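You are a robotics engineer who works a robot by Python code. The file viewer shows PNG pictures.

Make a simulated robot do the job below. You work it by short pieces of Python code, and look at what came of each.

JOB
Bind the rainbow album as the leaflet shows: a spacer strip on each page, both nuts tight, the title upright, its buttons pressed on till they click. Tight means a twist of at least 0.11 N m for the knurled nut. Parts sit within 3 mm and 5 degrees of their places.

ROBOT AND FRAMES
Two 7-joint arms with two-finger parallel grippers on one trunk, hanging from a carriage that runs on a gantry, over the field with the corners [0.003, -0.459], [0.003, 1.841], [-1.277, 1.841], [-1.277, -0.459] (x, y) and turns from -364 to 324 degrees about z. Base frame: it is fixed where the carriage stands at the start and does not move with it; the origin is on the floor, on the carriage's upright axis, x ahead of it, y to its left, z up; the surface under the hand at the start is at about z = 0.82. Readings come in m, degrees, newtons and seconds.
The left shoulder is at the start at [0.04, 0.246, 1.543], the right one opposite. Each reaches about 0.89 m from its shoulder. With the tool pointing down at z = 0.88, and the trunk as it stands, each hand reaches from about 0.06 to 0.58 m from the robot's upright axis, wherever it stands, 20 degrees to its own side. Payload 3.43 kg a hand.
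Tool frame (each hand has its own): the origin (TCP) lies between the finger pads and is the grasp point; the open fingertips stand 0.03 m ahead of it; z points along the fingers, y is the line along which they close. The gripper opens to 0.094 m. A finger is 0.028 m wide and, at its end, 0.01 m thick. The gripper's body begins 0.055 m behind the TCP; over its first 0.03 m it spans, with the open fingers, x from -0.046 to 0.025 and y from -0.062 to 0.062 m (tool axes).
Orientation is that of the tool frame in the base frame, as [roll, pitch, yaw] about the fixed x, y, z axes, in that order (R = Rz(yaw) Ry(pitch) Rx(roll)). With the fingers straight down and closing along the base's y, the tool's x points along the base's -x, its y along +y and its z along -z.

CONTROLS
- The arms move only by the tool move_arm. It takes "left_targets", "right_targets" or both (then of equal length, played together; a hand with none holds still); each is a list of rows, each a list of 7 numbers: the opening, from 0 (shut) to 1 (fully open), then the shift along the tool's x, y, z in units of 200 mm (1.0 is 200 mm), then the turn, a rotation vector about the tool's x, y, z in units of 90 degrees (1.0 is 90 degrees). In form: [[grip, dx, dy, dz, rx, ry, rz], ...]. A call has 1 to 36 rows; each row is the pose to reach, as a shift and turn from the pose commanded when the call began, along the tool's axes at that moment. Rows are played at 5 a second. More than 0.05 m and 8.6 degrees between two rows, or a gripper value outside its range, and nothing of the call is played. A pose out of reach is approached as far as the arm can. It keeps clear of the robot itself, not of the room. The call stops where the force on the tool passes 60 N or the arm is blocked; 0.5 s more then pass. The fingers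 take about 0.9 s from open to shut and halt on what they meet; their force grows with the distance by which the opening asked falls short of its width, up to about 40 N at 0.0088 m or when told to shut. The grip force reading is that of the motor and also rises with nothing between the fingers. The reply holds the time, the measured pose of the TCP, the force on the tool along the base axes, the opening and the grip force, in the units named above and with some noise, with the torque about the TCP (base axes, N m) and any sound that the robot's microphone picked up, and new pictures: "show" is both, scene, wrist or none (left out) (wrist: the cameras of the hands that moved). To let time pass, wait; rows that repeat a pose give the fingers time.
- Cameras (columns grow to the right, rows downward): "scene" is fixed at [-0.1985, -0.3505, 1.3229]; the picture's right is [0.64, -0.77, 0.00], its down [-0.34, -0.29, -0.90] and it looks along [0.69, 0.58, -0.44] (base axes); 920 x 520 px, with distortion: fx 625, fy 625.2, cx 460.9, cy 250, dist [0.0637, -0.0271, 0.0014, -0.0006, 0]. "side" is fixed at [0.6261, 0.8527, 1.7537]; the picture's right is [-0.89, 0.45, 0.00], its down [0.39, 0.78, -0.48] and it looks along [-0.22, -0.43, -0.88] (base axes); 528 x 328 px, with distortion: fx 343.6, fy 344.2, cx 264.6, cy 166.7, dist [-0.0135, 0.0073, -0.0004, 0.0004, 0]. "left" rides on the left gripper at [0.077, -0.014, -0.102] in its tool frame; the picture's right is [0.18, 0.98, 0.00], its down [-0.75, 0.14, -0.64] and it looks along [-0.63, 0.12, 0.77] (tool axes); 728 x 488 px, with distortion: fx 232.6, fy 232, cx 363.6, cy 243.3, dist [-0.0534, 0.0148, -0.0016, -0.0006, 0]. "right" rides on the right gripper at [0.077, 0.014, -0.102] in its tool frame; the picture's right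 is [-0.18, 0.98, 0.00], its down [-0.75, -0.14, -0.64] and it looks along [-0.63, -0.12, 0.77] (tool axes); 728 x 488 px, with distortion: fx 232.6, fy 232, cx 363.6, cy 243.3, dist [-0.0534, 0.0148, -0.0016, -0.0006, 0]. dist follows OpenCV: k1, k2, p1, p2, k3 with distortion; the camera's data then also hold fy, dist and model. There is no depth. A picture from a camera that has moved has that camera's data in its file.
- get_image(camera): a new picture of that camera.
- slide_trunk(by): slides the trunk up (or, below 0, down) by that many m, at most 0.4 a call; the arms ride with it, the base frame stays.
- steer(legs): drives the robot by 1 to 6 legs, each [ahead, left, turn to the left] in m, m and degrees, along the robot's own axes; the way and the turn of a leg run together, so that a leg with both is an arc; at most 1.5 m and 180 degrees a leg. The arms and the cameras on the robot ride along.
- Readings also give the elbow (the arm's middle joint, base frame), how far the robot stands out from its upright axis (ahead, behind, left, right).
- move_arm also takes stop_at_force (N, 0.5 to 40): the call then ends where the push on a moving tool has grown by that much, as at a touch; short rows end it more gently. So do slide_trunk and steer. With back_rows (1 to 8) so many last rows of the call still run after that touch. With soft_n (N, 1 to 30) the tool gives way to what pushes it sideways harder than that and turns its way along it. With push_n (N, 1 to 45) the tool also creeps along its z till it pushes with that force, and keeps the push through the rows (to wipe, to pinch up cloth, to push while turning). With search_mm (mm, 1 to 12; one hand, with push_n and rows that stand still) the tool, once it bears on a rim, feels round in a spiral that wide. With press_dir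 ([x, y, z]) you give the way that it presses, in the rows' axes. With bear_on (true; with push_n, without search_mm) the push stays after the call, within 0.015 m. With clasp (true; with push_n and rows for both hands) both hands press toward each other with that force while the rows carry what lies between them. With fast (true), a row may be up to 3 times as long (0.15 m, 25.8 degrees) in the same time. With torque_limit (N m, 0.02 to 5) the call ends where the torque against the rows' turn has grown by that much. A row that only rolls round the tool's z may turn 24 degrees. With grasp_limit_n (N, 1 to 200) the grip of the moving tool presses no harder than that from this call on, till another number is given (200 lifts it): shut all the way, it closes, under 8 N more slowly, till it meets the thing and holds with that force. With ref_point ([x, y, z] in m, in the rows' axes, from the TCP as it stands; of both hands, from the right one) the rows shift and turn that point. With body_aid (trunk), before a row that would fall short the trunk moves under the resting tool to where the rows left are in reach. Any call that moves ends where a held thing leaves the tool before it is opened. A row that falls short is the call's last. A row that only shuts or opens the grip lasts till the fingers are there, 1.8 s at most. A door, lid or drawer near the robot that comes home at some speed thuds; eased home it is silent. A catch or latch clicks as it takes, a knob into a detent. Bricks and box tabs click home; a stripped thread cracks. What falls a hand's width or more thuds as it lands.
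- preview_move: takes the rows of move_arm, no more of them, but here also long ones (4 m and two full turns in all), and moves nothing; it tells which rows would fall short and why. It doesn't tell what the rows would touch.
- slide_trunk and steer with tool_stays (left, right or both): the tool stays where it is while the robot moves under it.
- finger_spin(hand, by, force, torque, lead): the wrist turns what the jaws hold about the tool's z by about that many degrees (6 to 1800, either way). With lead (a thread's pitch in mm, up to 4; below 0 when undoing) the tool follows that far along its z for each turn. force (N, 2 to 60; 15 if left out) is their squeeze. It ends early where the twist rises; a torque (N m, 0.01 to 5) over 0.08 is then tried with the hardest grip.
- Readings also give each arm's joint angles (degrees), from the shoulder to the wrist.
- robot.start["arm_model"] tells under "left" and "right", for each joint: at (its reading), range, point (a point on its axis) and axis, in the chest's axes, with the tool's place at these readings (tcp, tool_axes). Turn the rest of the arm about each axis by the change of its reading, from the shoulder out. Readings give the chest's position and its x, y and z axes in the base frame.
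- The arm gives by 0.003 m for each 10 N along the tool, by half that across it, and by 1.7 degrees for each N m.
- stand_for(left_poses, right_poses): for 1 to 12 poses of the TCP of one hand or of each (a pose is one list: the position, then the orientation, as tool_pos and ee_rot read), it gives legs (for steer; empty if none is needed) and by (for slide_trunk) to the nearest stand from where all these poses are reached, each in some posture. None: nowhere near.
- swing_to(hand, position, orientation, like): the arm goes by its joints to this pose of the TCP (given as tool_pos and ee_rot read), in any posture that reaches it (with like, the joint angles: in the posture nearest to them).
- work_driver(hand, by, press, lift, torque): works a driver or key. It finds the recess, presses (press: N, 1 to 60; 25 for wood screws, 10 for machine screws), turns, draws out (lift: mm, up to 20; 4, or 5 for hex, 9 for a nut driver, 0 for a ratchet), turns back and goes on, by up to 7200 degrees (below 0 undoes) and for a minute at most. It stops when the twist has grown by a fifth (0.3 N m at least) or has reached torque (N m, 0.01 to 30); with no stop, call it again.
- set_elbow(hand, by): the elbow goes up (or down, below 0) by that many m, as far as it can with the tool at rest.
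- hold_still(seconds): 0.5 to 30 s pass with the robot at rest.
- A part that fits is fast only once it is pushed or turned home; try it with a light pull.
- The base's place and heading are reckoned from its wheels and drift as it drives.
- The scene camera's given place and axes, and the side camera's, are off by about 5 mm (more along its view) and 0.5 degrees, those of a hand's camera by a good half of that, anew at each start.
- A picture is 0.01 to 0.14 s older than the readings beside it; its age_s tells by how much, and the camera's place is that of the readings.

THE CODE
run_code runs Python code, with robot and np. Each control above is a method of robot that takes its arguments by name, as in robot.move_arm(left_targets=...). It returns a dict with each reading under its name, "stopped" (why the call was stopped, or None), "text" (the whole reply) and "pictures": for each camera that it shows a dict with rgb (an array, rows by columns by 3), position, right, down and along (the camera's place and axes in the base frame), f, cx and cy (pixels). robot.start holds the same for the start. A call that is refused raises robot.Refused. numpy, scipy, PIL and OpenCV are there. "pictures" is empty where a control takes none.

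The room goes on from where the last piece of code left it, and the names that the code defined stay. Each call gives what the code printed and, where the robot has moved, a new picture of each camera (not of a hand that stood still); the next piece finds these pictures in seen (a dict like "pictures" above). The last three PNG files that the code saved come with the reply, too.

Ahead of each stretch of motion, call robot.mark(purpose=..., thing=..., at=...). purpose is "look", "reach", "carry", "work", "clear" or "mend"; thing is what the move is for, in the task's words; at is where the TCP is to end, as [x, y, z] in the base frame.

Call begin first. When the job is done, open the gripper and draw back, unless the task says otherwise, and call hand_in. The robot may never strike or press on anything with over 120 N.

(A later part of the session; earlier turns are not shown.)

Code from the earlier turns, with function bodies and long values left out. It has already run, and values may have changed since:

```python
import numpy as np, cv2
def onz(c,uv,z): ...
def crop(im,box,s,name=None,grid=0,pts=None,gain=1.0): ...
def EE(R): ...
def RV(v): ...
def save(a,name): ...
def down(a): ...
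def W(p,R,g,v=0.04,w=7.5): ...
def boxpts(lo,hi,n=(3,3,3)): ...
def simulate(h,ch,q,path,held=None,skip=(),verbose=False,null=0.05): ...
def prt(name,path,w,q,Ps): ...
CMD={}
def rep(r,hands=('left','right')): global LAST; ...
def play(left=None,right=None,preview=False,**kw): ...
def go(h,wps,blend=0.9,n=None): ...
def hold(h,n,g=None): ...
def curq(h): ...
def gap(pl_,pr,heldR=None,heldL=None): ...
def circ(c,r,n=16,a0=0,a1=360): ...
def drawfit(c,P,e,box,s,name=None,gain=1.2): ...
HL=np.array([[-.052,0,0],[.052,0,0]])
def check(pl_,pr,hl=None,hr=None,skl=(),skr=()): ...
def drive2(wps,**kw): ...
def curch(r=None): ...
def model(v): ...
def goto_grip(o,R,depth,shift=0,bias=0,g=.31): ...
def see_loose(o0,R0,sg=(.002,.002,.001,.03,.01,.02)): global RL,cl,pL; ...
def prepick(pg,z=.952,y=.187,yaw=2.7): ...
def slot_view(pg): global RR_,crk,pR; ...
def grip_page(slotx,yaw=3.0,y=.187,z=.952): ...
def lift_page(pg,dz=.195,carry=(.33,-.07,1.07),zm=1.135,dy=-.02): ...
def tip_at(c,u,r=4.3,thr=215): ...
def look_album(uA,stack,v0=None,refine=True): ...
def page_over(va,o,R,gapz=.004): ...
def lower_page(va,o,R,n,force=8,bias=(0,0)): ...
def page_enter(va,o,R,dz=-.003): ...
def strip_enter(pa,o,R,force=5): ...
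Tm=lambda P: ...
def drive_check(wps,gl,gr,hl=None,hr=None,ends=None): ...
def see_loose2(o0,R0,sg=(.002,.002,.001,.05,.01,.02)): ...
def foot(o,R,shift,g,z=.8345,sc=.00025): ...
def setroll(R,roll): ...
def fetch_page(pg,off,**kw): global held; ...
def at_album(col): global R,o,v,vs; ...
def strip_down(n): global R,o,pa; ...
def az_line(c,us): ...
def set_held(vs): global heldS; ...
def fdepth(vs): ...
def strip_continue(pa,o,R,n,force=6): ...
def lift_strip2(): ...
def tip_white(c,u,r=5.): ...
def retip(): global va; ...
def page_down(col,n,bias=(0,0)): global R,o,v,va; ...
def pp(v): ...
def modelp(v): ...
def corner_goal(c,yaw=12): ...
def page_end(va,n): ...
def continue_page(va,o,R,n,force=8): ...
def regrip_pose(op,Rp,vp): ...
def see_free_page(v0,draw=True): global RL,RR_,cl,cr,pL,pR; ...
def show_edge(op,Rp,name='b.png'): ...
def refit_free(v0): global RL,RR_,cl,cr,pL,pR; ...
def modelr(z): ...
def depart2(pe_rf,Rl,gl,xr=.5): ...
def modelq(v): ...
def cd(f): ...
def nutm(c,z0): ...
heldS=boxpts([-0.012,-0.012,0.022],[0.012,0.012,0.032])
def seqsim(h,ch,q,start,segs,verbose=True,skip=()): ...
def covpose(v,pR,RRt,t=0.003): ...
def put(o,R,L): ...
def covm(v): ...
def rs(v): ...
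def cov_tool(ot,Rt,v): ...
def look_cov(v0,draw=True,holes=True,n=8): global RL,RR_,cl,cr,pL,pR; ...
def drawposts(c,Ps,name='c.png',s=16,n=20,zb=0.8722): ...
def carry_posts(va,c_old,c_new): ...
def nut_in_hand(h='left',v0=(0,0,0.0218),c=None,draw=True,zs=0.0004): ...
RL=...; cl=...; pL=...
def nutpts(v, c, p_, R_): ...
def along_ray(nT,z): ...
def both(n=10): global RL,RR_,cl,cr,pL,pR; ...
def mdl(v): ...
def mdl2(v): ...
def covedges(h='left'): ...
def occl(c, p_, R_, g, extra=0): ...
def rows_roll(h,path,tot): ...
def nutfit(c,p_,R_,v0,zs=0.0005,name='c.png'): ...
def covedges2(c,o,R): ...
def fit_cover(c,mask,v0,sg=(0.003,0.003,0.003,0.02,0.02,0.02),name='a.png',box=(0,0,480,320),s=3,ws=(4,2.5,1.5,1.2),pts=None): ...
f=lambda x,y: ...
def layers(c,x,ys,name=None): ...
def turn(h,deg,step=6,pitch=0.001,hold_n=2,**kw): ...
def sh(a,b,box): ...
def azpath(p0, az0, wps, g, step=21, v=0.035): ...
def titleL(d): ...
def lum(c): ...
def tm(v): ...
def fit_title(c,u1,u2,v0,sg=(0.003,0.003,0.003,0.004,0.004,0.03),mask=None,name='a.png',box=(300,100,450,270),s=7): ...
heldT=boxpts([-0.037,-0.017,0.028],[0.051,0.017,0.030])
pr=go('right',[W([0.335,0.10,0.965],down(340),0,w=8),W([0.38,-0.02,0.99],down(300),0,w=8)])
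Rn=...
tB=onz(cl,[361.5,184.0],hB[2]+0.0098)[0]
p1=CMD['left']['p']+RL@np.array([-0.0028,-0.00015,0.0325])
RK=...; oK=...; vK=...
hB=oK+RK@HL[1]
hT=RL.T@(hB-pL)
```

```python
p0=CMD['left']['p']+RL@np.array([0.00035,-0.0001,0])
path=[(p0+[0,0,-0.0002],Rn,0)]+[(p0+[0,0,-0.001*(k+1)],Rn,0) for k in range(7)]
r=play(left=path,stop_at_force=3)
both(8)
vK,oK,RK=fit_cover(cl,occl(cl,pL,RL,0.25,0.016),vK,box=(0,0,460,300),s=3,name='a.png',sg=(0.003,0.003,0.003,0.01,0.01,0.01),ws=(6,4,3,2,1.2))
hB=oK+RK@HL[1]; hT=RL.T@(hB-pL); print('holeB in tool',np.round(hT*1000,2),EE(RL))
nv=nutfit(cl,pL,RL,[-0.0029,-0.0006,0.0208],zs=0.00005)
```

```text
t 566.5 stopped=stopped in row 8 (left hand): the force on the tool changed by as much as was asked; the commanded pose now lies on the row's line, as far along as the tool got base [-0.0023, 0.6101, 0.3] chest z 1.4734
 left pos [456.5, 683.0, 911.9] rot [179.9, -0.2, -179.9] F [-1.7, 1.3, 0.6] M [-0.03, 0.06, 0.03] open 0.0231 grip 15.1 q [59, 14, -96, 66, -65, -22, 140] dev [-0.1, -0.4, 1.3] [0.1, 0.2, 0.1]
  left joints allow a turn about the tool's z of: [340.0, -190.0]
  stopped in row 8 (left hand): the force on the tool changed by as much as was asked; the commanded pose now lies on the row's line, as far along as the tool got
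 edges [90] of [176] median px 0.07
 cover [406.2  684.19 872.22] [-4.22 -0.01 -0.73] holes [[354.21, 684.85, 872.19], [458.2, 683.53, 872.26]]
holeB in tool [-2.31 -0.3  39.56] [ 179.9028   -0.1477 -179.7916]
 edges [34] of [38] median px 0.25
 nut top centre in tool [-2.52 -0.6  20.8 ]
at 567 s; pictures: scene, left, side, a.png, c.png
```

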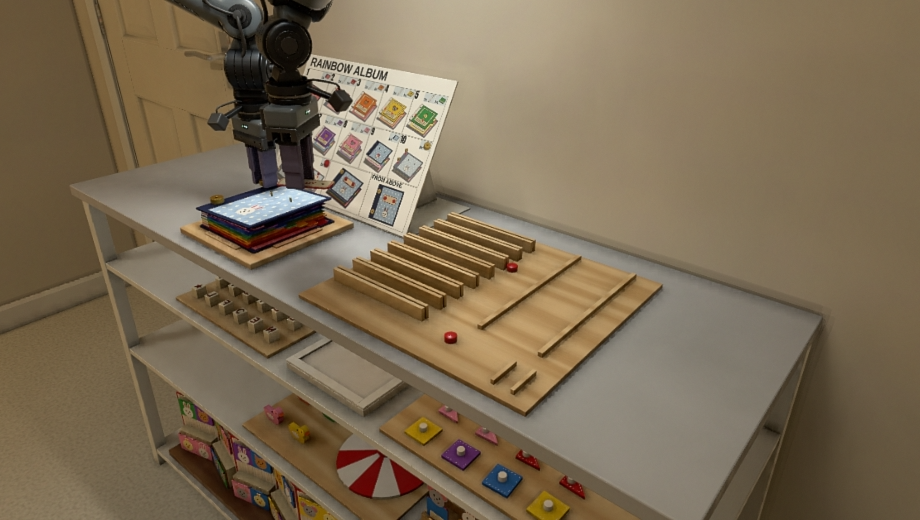

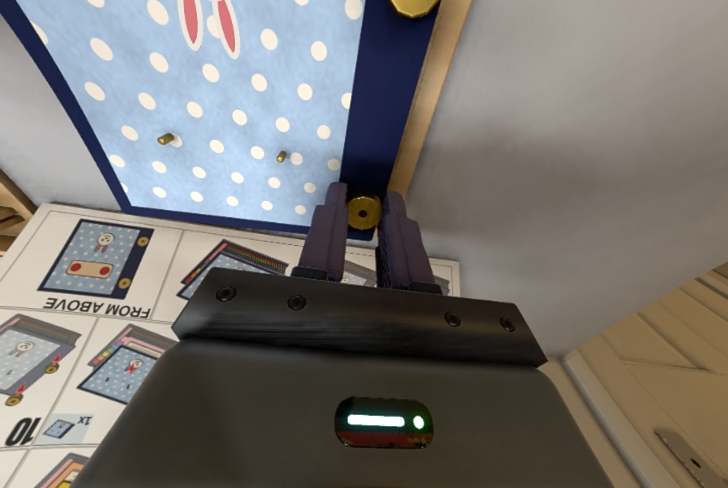

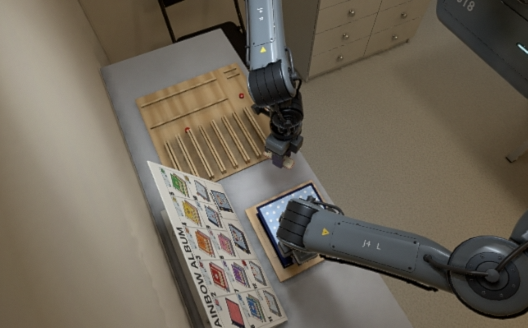

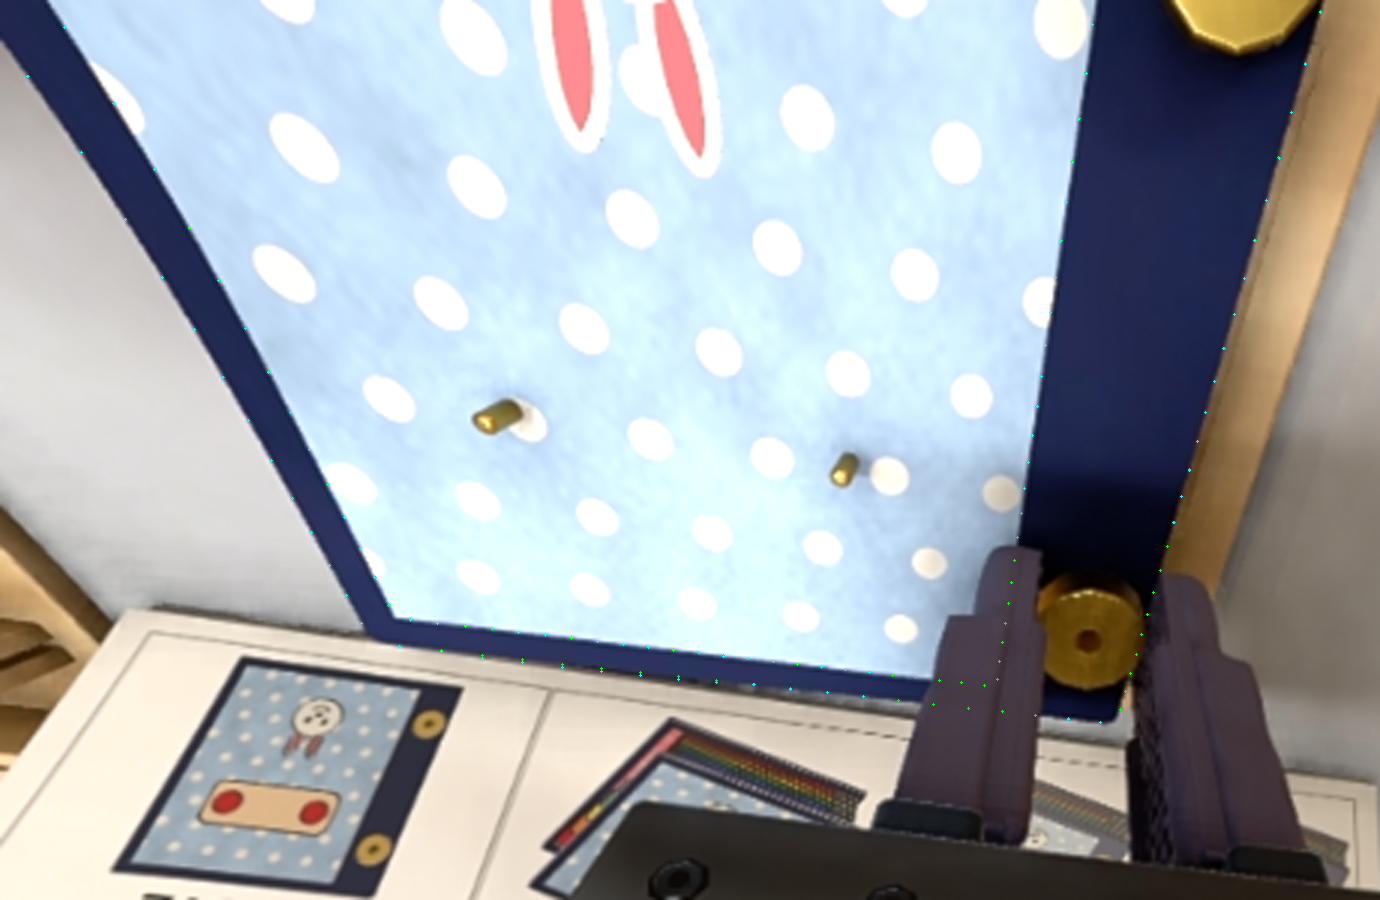

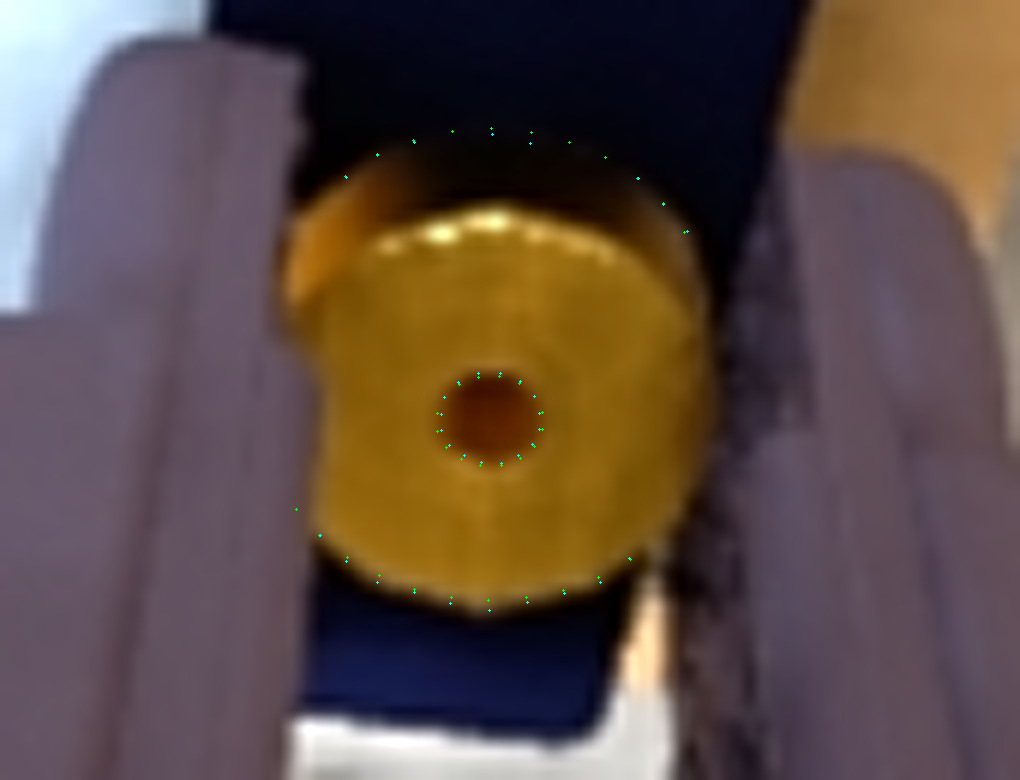

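```python
CMD['left']['p']=np.array([0.4562,0.6835,0.9118]); CMD['left']['R']=Rn
pth=[(CMD['left']['p'],Rn@RV([0,0,20*k]),0) for k in range(1,16)]
print(gap(pth,hold('right',1),heldT,heldS)); q,w,Ps=simulate('left',curch(),curq('left'),pth,null=0.07); prt('left',pth,w,q,Ps)
rows=[[0,0.0002/0.2,0.00015/0.2,0,0,0,k*20/90] for k in range(1,16)]
print(robot.preview_move(left_targets=rows)['text'])
robot.mark(purpose='work',thing='second knurled nut',at=[0.4562,0.6835,0.906])
r=robot.move_arm(left_targets=rows,push_n=3,torque_limit=0.09)
CMD['left']['R']=Rn@RV([0,0,300]); rep(r,('left',))
both(8)
vK,oK,RK=fit_cover(cl,occl(cl,pL,RL,0.25,0.016),vK,box=(150,0,728,300),s=2,name='a.png',sg=(0.003,0.003,0.003,0.01,0.01,0.01),ws=(7,5,3,2,1.2))
hB=oK+RK@HL[1]; hT=RL.T@(hB-pL); print('holeB in tool',np.round(hT*1000,2),EE(RL))
nv=nutfit(cl,pL,RL,[-0.0029,-0.0006,0.0208],zs=0.00005)
```

```text
[116, 106, 96, 99, 115, 116, 100, 96, 106, 116, 106, 96, 90, 76, 71]
left     15 err 0@0 lim 6@14 arm 133leaf@0 body 46leaf@9 fin 43album@0 [81, 1, -141, 74, -39, 4, -132] [0.37 0.85 1.4 ]
every row is in reach
t 570.0 stopped=None base [-0.0023, 0.6101, 0.3] chest z 1.4735
 left pos [456.2, 680.5, 910.5] rot [-180.0, 0.0, -120.1] F [-1.0, 0.0, 4.1] M [-0.01, -0.03, 0.0] open 0.0231 grip 15.1 q [84, -2, -148, 74, -32, 7, -126] dev [0.0, -3.0, -1.3] [-0.0, -0.0, -0.1]
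  left joints allow a turn about the tool's z of: [40.0, -360.0]
 edges [73] of [176] median px 0.07
 cover [404.76 685.67 872.2 ] [-4.5  -0.37 -0.94] holes [[352.77, 686.5, 871.83], [456.75, 684.83, 872.56]]
holeB in tool [-2.35  0.57 37.7 ] [ 179.9627    0.0421 -120.0144]
 edges [30] of [38] median px 0.24
 nut top centre in tool [-2.44 -0.47 20.81]
at 570 s; pictures: scene, left, side, a.png, c.png
```

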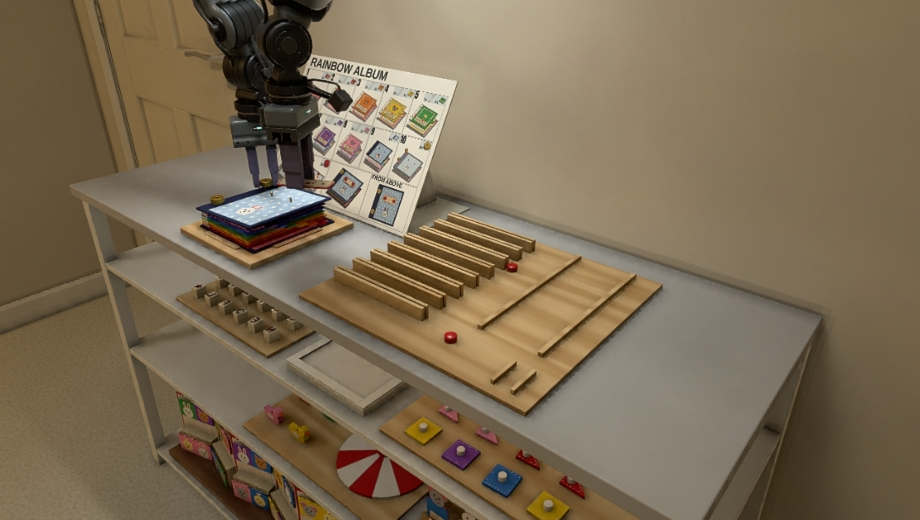

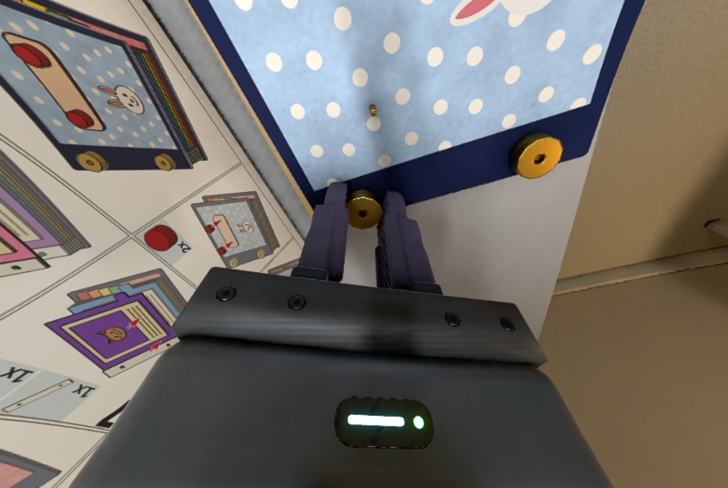

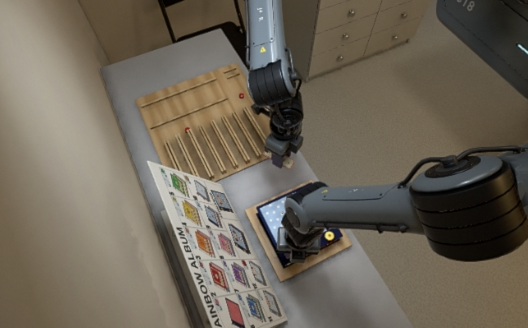

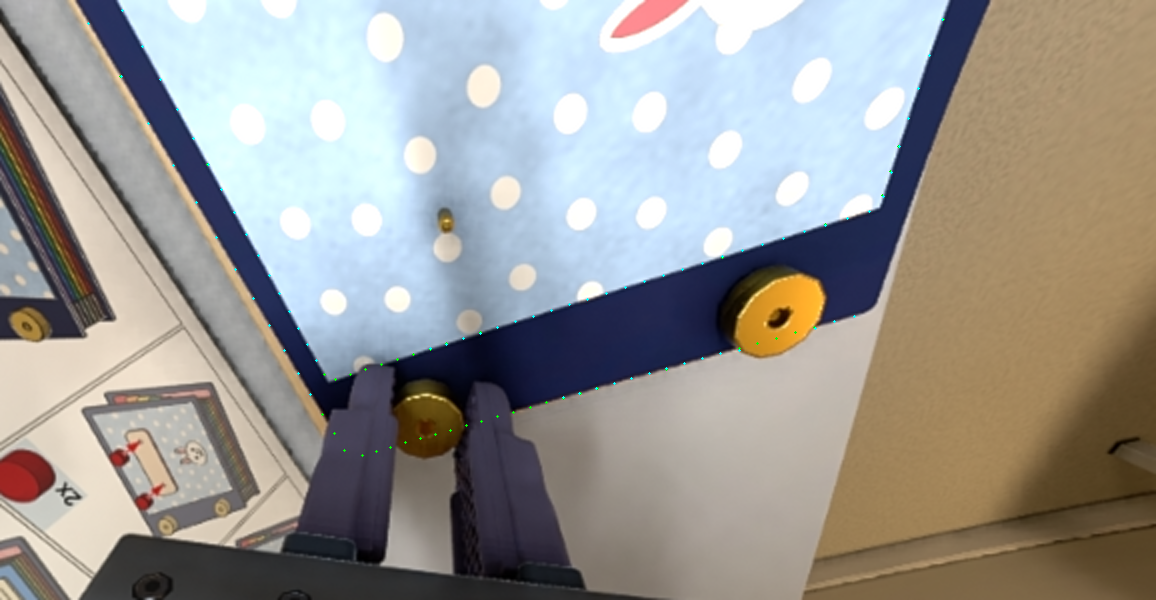

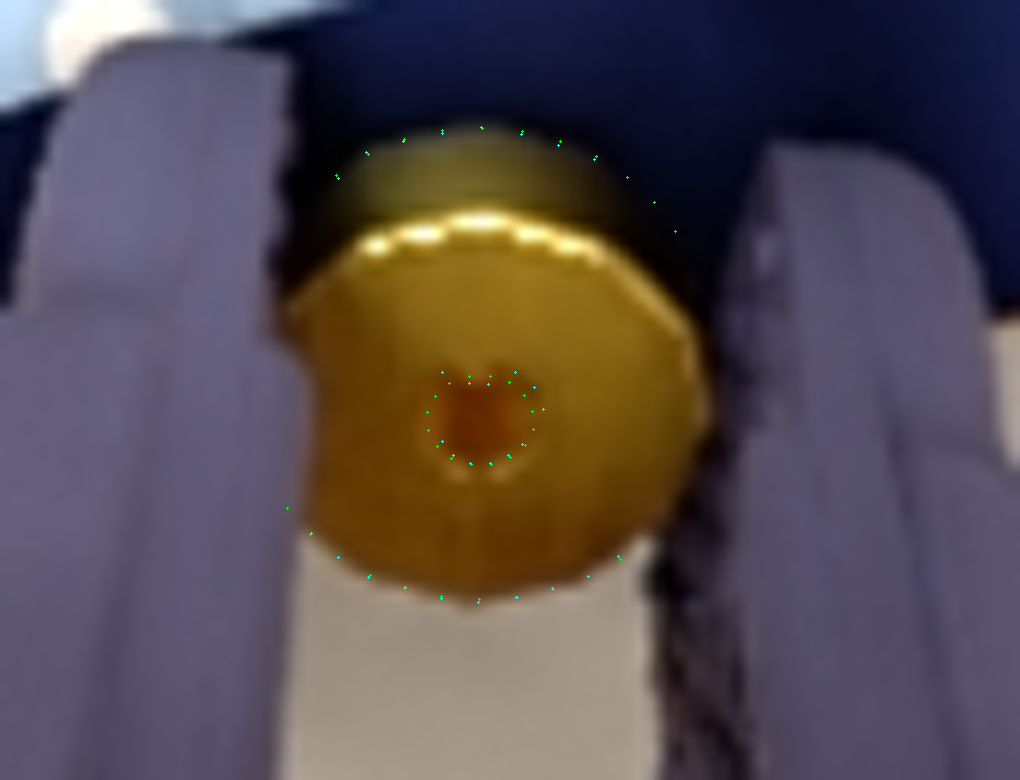

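```python
def roll_rows(deg,step,g,dz=0.0,shift=np.zeros(3)):
    n=int(np.ceil(abs(deg)/step))
    return [[g,*[float(x) for x in (shift*min(1,k/2)+np.array([0,0,dz*k/n]))/0.2],0,0,deg*k/n/90] for k in range(1,n+1)]
def regrip(deg,shift=np.zeros(3),g=0.35):
    rows=[[g,0,0,0,0,0,0]]+roll_rows(-deg,23,g,shift=shift)
    rows+=[[0]+rows[-1][1:]]
    r=robot.move_arm(left_targets=rows)
    CMD['left']['p']=CMD['left']['p']+CMD['left']['R']@shift; CMD['left']['R']=CMD['left']['R']@RV([0,0,-deg]); CMD['left']['g']=0
    return rep(r,('left',))
def stroke(deg,step=22.5,lim=0.09):
    r=robot.move_arm(left_targets=roll_rows(deg,step,0,dz=0.001*deg/360),torque_limit=lim)
    CMD['left']['p']=CMD['left']['p']+[0,0,-0.001*deg/360]; CMD['left']['R']=CMD['left']['R']@RV([0,0,deg])
    if r['stopped']: CMD['left']['R']=down(r['left_ee_rot'][2])
    return rep(r,('left',))
CMD['left']['p']=np.array([0.4562,0.6835,0.9095])
r=regrip(285,shift=np.array([0,0,-0.0011]))
both(6); nv=nutfit(cl,pL,RL,[-0.0029,-0.0006,0.0208],zs=0.00005,name=None)
vK,oK,RK=fit_cover(cl,occl(cl,pL,RL,0.25,0.016),np.array([0.406,0.684,0.872,-0.073,0,-0.012]),name=None,sg=(0.003,0.003,0.003,0.01,0.01,0.01),ws=(7,5,3,2,1.2))
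print('holeB in tool',np.round(RL.T@(oK+RK@HL[1]-pL)*1000,2))
if abs(r['left_opening']-0.0225)<0.002:
    r=stroke(270)
    both(6); nv=nutfit(cl,pL,RL,[-0.0029,-0.0006,0.0208],zs=0.00005,name=None)
    vK,oK,RK=fit_cover(cl,occl(cl,pL,RL,0.25,0.016),vK,name=None,sg=(0.003,0.003,0.003,0.01,0.01,0.01),ws=(7,5,3,2,1.2))
    print('holeB in tool',np.round(RL.T@(oK+RK@HL[1]-pL)*1000,2))
```

```text
t 574.7 stopped=None base [-0.0023, 0.6101, 0.3] chest z 1.4729
 left pos [456.4, 682.5, 910.1] rot [-179.9, -0.1, 165.1] F [-0.6, -0.5, 0.8] M [-0.03, -0.02, -0.04] open 0.0218 grip 15.2 q [41, 12, -62, 63, -74, -47, 107] dev [0.2, -1.0, -0.5] [-0.1, 0.1, 0.1]
  left joints allow a turn about the tool's z of: [330.0, -200.0]
 edges [33] of [38] median px 0.21
 nut top centre in tool [-2.69 -0.59 20.79]
 edges [72] of [176] median px 0.07
 cover [406.93 682.26 871.54] [-4.13  0.12 -0.93] holes [[354.93, 683.11, 871.62], [458.92, 681.41, 871.46]]
holeB in tool [-2.74 -0.54 38.96]
t 577.7 stopped=None base [-0.0023, 0.6101, 0.3] chest z 1.4738
 left pos [456.3, 683.2, 910.2] rot [-180.0, -0.2, -105.0] F [-2.0, -1.6, 1.5] M [-0.04, -0.03, -0.01] open 0.0218 grip 16.3 q [73, 8, -124, 71, -51, -5, -129] dev [0.1, -0.3, 0.4] [-0.2, 0.1, 0.0]
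  left joints allow a turn about the tool's z of: [60.0, -360.0]
 edges [30] of [38] median px 0.18
 nut top centre in tool [-2.69 -0.41 20.81]
 edges [71] of [176] median px 0.17
 cover [405.71 686.57 871.79] [-4.42 -0.28 -0.69] holes [[353.71, 687.18, 871.51], [457.71, 685.95, 872.07]]
holeB in tool [-2.97  0.58 37.11]
at 578 s; pictures: scene, left, side
```

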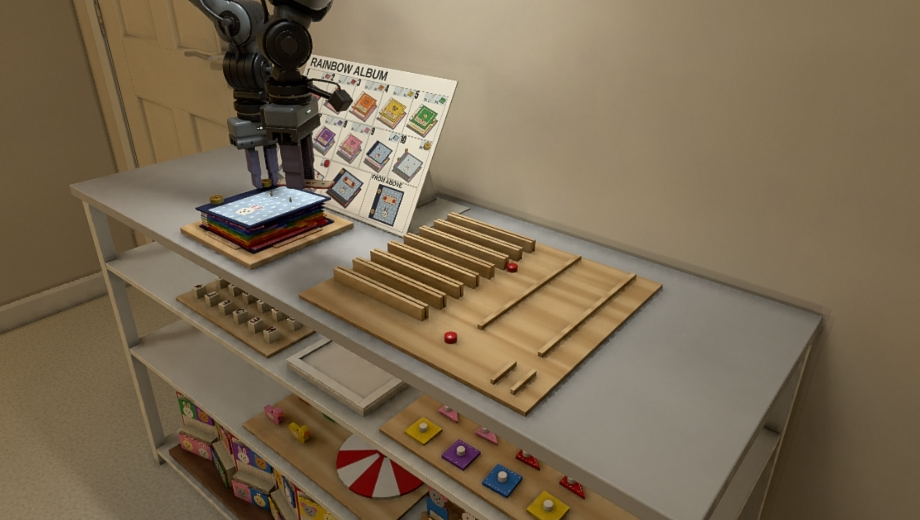

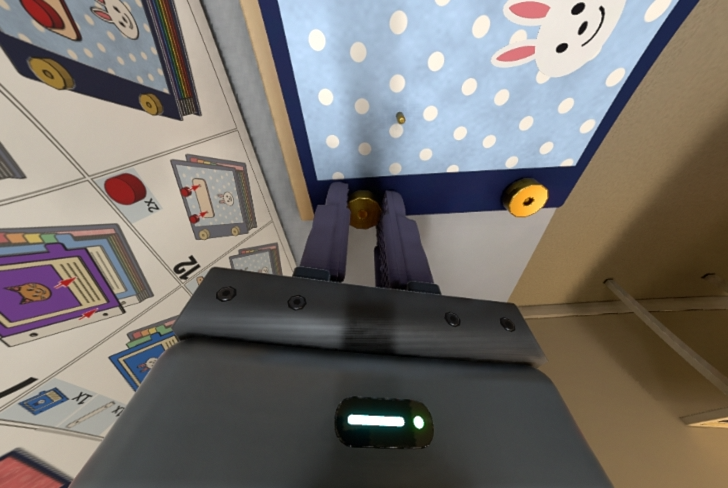

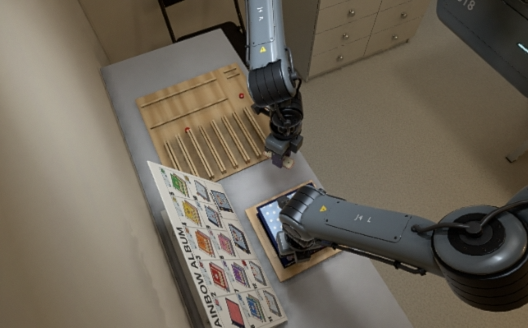

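```python
tot=570
for i in range(4):
    r=regrip(270,shift=np.array([0.0001,-0.0002,0]) if i==0 else np.zeros(3))
    if r['stopped'] or abs(r['left_opening']-0.0225)>0.002: break
    r=stroke(270)
    if r['stopped']: break
    tot+=270
r=regrip(270) if not r['stopped'] else r
both(8); nv=nutfit(cl,pL,RL,[-0.0029,-0.0006,0.0208],zs=0.00005)
vK,oK,RK=fit_cover(cl,occl(cl,pL,RL,0.25,0.016),np.array([0.406,0.683,0.872,-0.073,0,-0.012]),name='a.png',sg=(0.003,0.003,0.003,0.01,0.01,0.01),ws=(7,5,3,2,1.2))
print(tot,'holeB in tool',np.round(RL.T@(oK+RK@HL[1]-pL)*1000,2))
```

```text
t 582.2 stopped=None base [-0.0023, 0.6101, 0.3] chest z 1.4742
 left pos [456.3, 681.6, 910.7] rot [179.9, 0.0, 165.1] F [0.1, 0.1, -0.4] M [0.04, 0.0, -0.01] open 0.0218 grip 15.6 q [38, 11, -56, 62, -75, -52, 102] dev [-0.1, -1.8, 0.9] [0.1, -0.0, 0.1]
  left joints allow a turn about the tool's z of: [330.0, -200.0]
t 585.0 stopped=None base [-0.0023, 0.6101, 0.3] chest z 1.4728
 left pos [456.8, 683.0, 909.2] rot [179.8, 0.2, -105.1] F [0.8, 3.7, -0.1] M [0.02, 0.01, 0.0] open 0.0218 grip 15.7 q [73, 8, -123, 70, -51, -5, -129] dev [0.4, -0.4, 0.1] [0.2, 0.1, -0.1]
  left joints allow a turn about the tool's z of: [60.0, -360.0]
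t 589.6 stopped=None base [-0.0023, 0.6101, 0.3] chest z 1.4730
 left pos [458.6, 682.0, 909.8] rot [-179.9, 0.0, 165.2] F [-0.8, 1.2, -0.8] M [-0.02, -0.01, 0.0] open 0.0218 grip 15.4 q [38, 11, -55, 62, -75, -52, 102] dev [2.2, -1.4, 0.7] [-0.1, 0.0, 0.2]
  left joints allow a turn about the tool's z of: [330.0, -200.0]
t 592.7 stopped=None base [-0.0023, 0.6101, 0.3] chest z 1.4727
 left pos [456.9, 681.9, 910.6] rot [180.0, 0.1, -104.9] F [-0.3, 0.0, 0.0] M [0.02, -0.11, -0.03] open 0.0218 grip 15.0 q [73, 8, -124, 70, -51, -5, -129] dev [0.5, -1.5, 2.3] [0.1, -0.0, 0.1]
  left joints allow a turn about the tool's z of: [60.0, -360.0]
t 597.4 stopped=None base [-0.0023, 0.6101, 0.3] chest z 1.4730
 left pos [456.8, 681.5, 910.3] rot [179.9, 0.1, 165.0] F [0.1, 0.2, 0.0] M [-0.02, -0.05, -0.03] open 0.0218 grip 15.0 q [38, 11, -56, 62, -74, -52, 102] dev [0.4, -1.9, 2.0] [0.1, -0.1, 0.0]
  left joints allow a turn about the tool's z of: [330.0, -200.0]
t 600.5 stopped=None base [-0.0023, 0.6101, 0.3] chest z 1.4726
 left pos [456.4, 682.6, 907.9] rot [-180.0, 0.0, -105.0] F [0.3, 0.1, -0.6] M [0.07, -0.02, 0.05] open 0.0218 grip 15.0 q [73, 8, -124, 70, -51, -5, -130] dev [0.0, -0.8, 0.3] [-0.0, -0.0, 0.0]
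  left joints allow a turn about the tool's z of: [60.0, -360.0]
t 605.0 stopped=None base [-0.0023, 0.6101, 0.3] chest z 1.4727
 left pos [456.6, 682.6, 908.7] rot [-179.8, -0.1, 164.9] F [-0.5, -0.3, 0.8] M [-0.05, -0.02, 0.02] open 0.0218 grip 14.8 q [38, 11, -54, 62, -74, -53, 101] dev [0.2, -0.8, 1.1] [-0.2, 0.1, -0.1]
  left joints allow a turn about the tool's z of: [330.0, -200.0]
t 607.8 stopped=None base [-0.0023, 0.6101, 0.3] chest z 1.4727
 left pos [456.6, 682.7, 908.4] rot [-180.0, 0.0, -105.2] F [0.2, -0.5, 0.5] M [0.06, 0.04, -0.03] open 0.0217 grip 16.1 q [72, 8, -123, 70, -51, -5, -130] dev [0.2, -0.7, 1.6] [-0.0, -0.0, -0.2]
  left joints allow a turn about the tool's z of: [60.0, -360.0]
t 612.4 stopped=None base [-0.0023, 0.6101, 0.3] chest z 1.4723
 left pos [456.7, 683.2, 907.9] rot [180.0, 0.1, 165.0] F [-0.5, 0.4, -0.2] M [0.03, 0.01, 0.02] open 0.0218 grip 14.9 q [37, 11, -54, 62, -74, -53, 101] dev [0.3, -0.2, 1.1] [-0.0, -0.1, 0.0]
  left joints allow a turn about the tool's z of: [330.0, -200.0]
 edges [35] of [38] median px 0.19
 nut top centre in tool [-2.27 -0.57 20.79]
 edges [66] of [176] median px 0.06
 cover [406.74 683.1  871.61] [-4.12  0.01 -0.86] holes [[354.74, 683.88, 871.6], [458.73, 682.31, 871.63]]
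1650 holeB in tool [-1.63 -0.2  35.12]
at 612 s; pictures: scene, left, side, c.png, a.png
```

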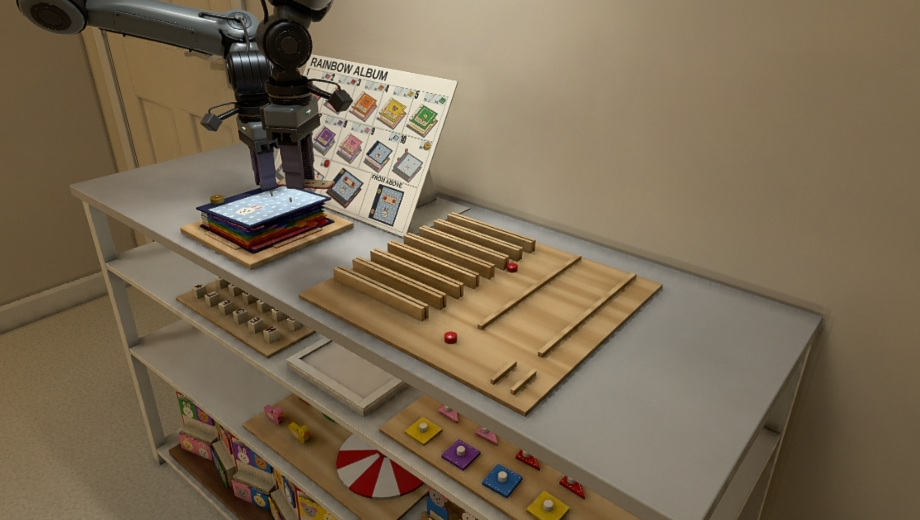

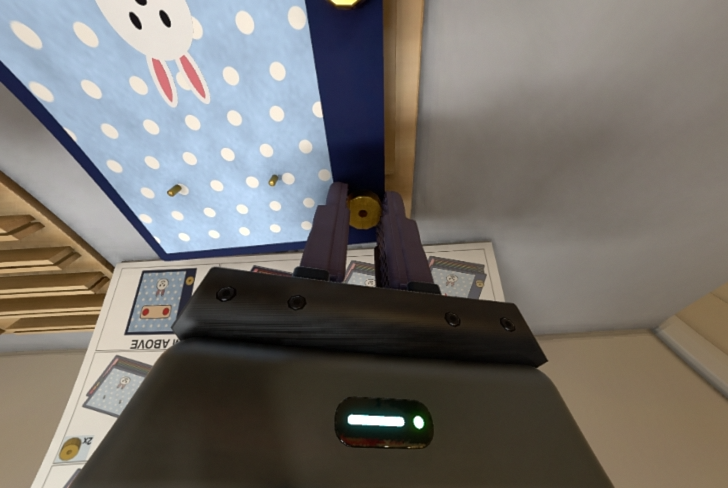

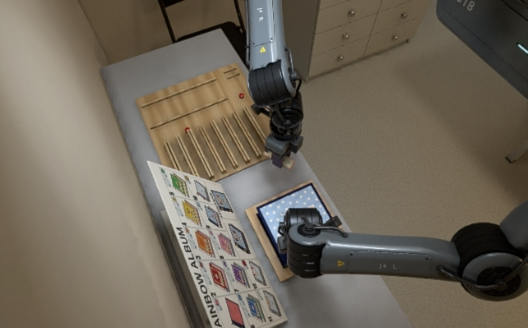

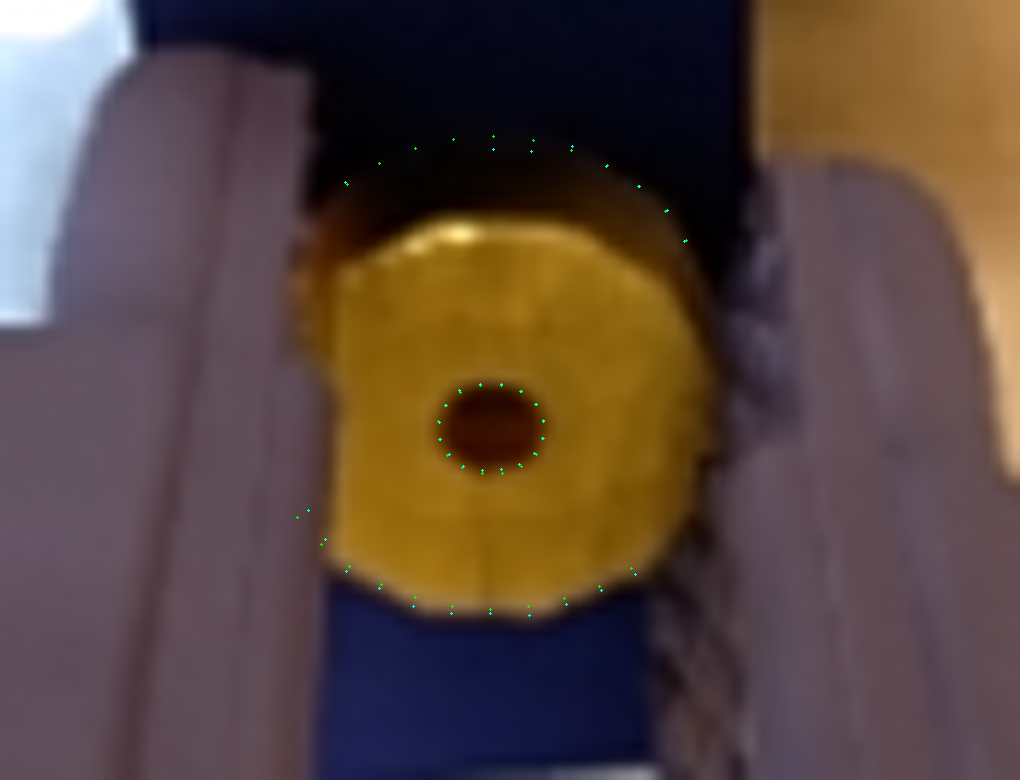

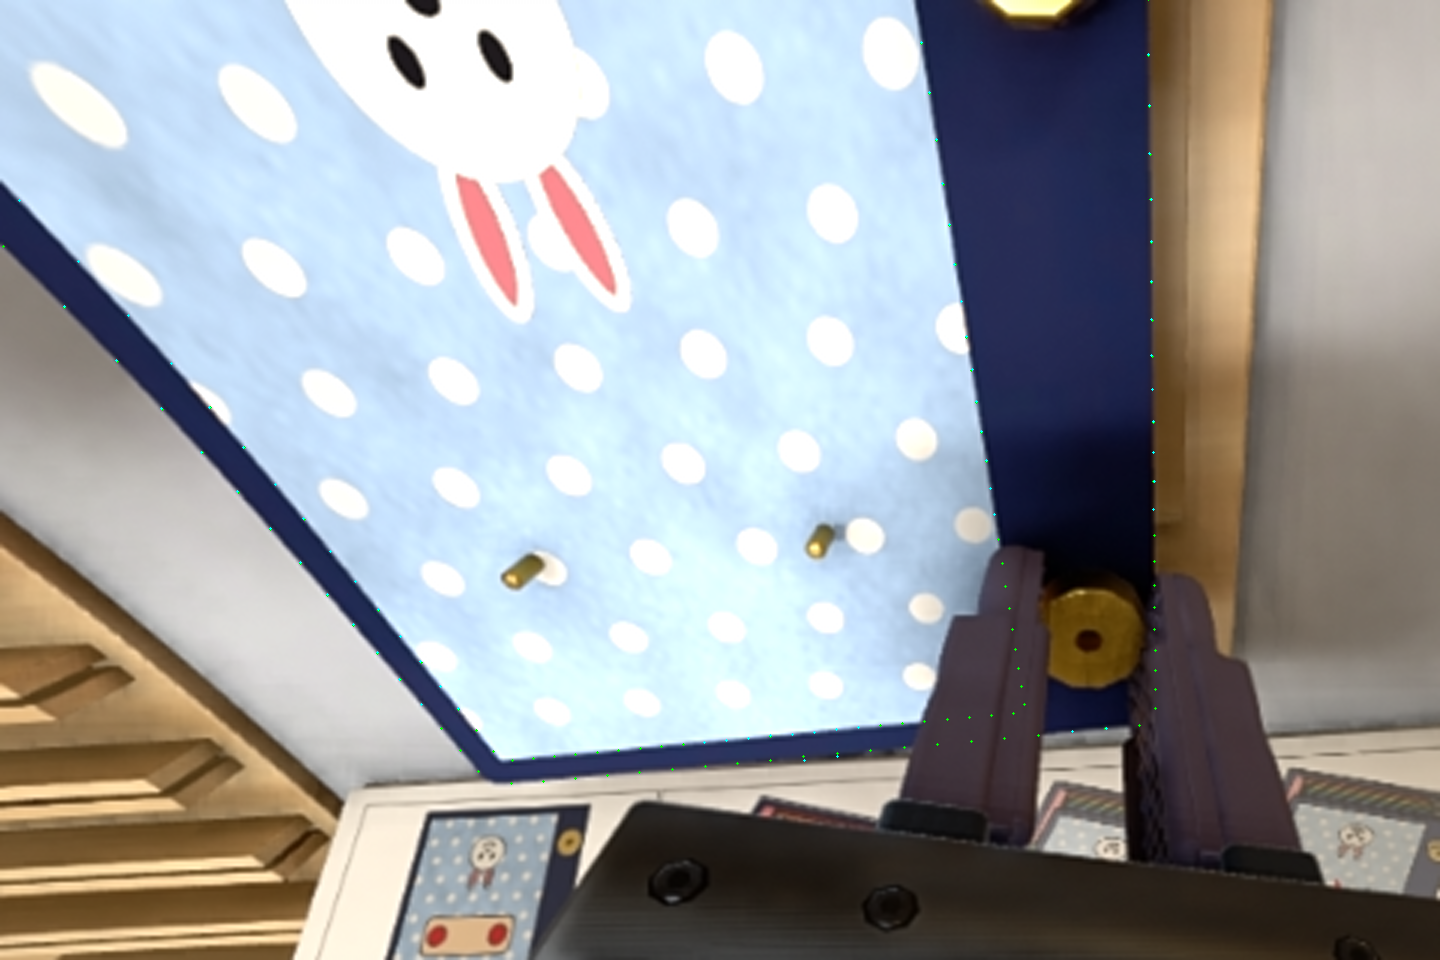

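```python
r=stroke(270,step=15,lim=0.09)
if not r['stopped']:
    tot+=270
    r=regrip(270)
    both(6)
    vK,oK,RK=fit_cover(cl,occl(cl,pL,RL,0.25,0.016),vK,name=None,sg=(0.003,0.003,0.003,0.01,0.01,0.01),ws=(5,3,2,1.2))
    print(tot,'holeB in tool',np.round(RL.T@(oK+RK@HL[1]-pL)*1000,2))
    r=stroke(180,step=6,lim=0.14)
    both(6)
    vK2,oK,RK=fit_cover(cl,occl(cl,pL,RL,0.25,0.016),vK,name='a.png',box=(0,0,728,320),s=2,sg=(0.003,0.003,0.003,0.01,0.01,0.01),ws=(7,5,3,2,1.2))
    print('holeB in tool',np.round(RL.T@(oK+RK@HL[1]-pL)*1000,2))
```

```text
t 616.4 stopped=None base [-0.0023, 0.6101, 0.3] chest z 1.4730
 left pos [457.7, 682.1, 906.7] rot [-179.9, -0.1, -105.2] F [0.5, 0.3, -0.5] M [-0.03, -0.07, 0.02] open 0.0218 grip 15.0 q [73, 8, -124, 70, -50, -4, -130] dev [1.3, -1.3, 0.6] [-0.1, -0.1, -0.2]
  left joints allow a turn about the tool's z of: [60.0, -360.0]
t 620.9 stopped=None base [-0.0023, 0.6101, 0.3] chest z 1.4728
 left pos [457.4, 682.0, 906.5] rot [179.9, -0.1, 164.8] F [0.4, 0.4, -1.0] M [-0.05, 0.0, 0.03] open 0.0218 grip 15.3 q [38, 11, -55, 62, -74, -53, 101] dev [1.0, -1.4, 0.4] [0.1, 0.1, -0.2]
  left joints allow a turn about the tool's z of: [330.0, -200.0]
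 edges [63] of [176] median px 0.06
 cover [407.46 682.69 871.09] [-4.2   0.05 -0.9 ] holes [[355.47, 683.5, 871.1], [459.46, 681.87, 871.07]]
1920 holeB in tool [-2.07 -0.15 34.57]
t 627.3 stopped=None base [-0.0023, 0.6101, 0.3] chest z 1.4726
 left pos [457.6, 681.8, 906.2] rot [180.0, -0.1, -15.1] F [1.1, 0.7, -0.7] M [0.03, -0.01, 0.05] open 0.0218 grip 15.1 q [61, 13, -100, 66, -62, -20, -54] dev [1.2, -1.6, 0.6] [-0.0, -0.1, -0.1]
  left joints allow a turn about the tool's z of: [150.0, -360.0]
 edges [58] of [176] median px 0.06
 cover [402.68 685.98 871.01] [-4.22 -0.67 -0.29] holes [[350.69, 686.22, 870.39], [454.68, 685.74, 871.63]]
holeB in tool [-3.71 -0.86 33.95]
at 627 s; pictures: scene, left, side, a.png
```

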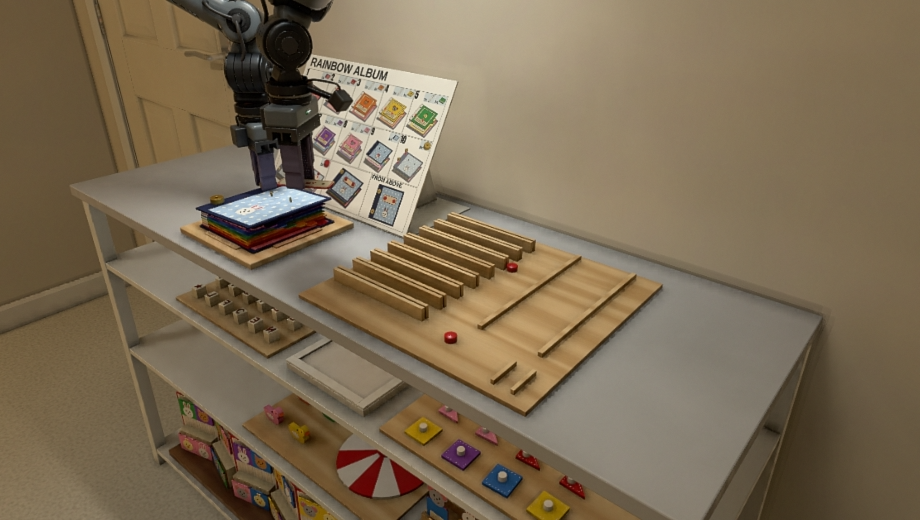

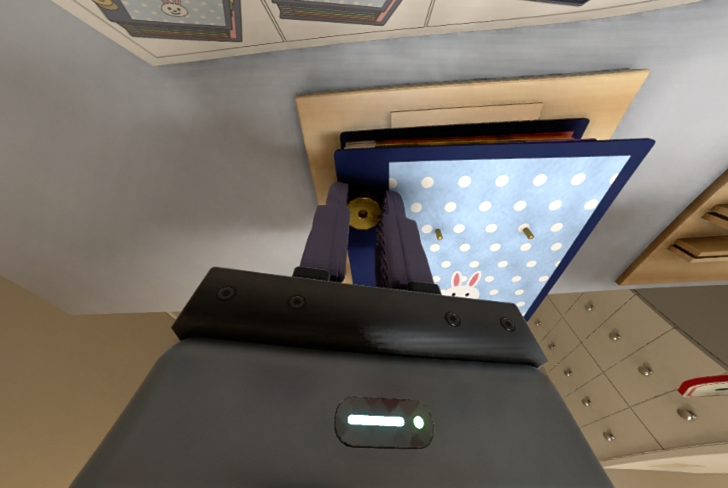

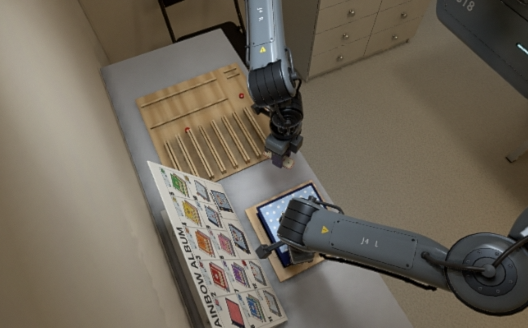

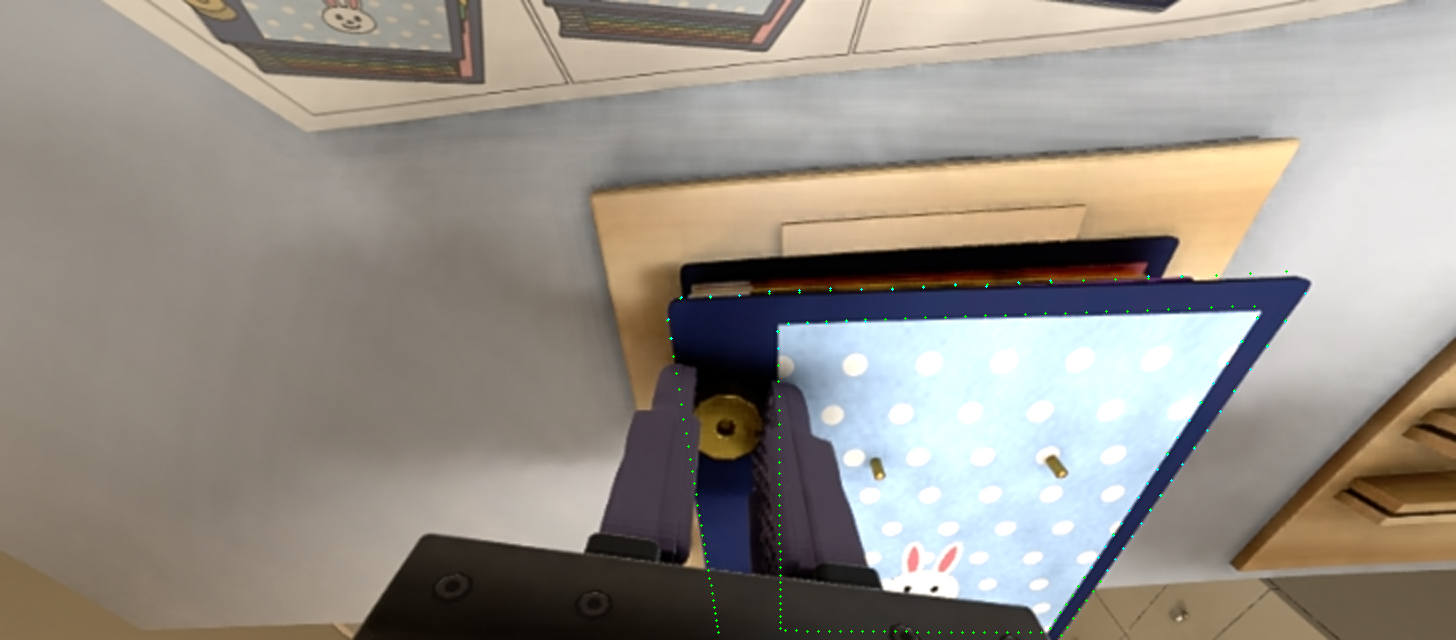

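```python
r=stroke(110,step=3.5,lim=0.15)
both(6)
vK2,oK,RK=fit_cover(cl,occl(cl,pL,RL,0.25,0.016),vK,name='a.png',box=(0,0,728,320),s=2,sg=(0.003,0.003,0.003,0.01,0.01,0.01),ws=(9,6,4,2,1.2))
print('holeB in tool',np.round(RL.T@(oK+RK@HL[1]-pL)*1000,2))
```

```text
t 636.4 stopped=None base [-0.0023, 0.6101, 0.3] chest z 1.4726
 left pos [456.8, 681.8, 905.8] rot [-180.0, 0.0, -124.9] F [-3.3, -0.3, 1.4] M [0.0, 0.03, 0.03] open 0.0218 grip 15.0 q [75, 6, -128, 70, -48, -2, -146] dev [0.4, -1.6, 0.5] [-0.0, -0.0, 0.1]
  left joints allow a turn about the tool's z of: [40.0, -360.0]
 edges [70] of [176] median px 0.06
 cover [406.85 685.66 872.16] [-4.54 -0.21 -1.22] holes [[354.86, 686.76, 871.92], [458.83, 684.56, 872.4]]
holeB in tool [-2.41  0.91 32.99]
at 636 s; pictures: scene, left, side, a.png
```

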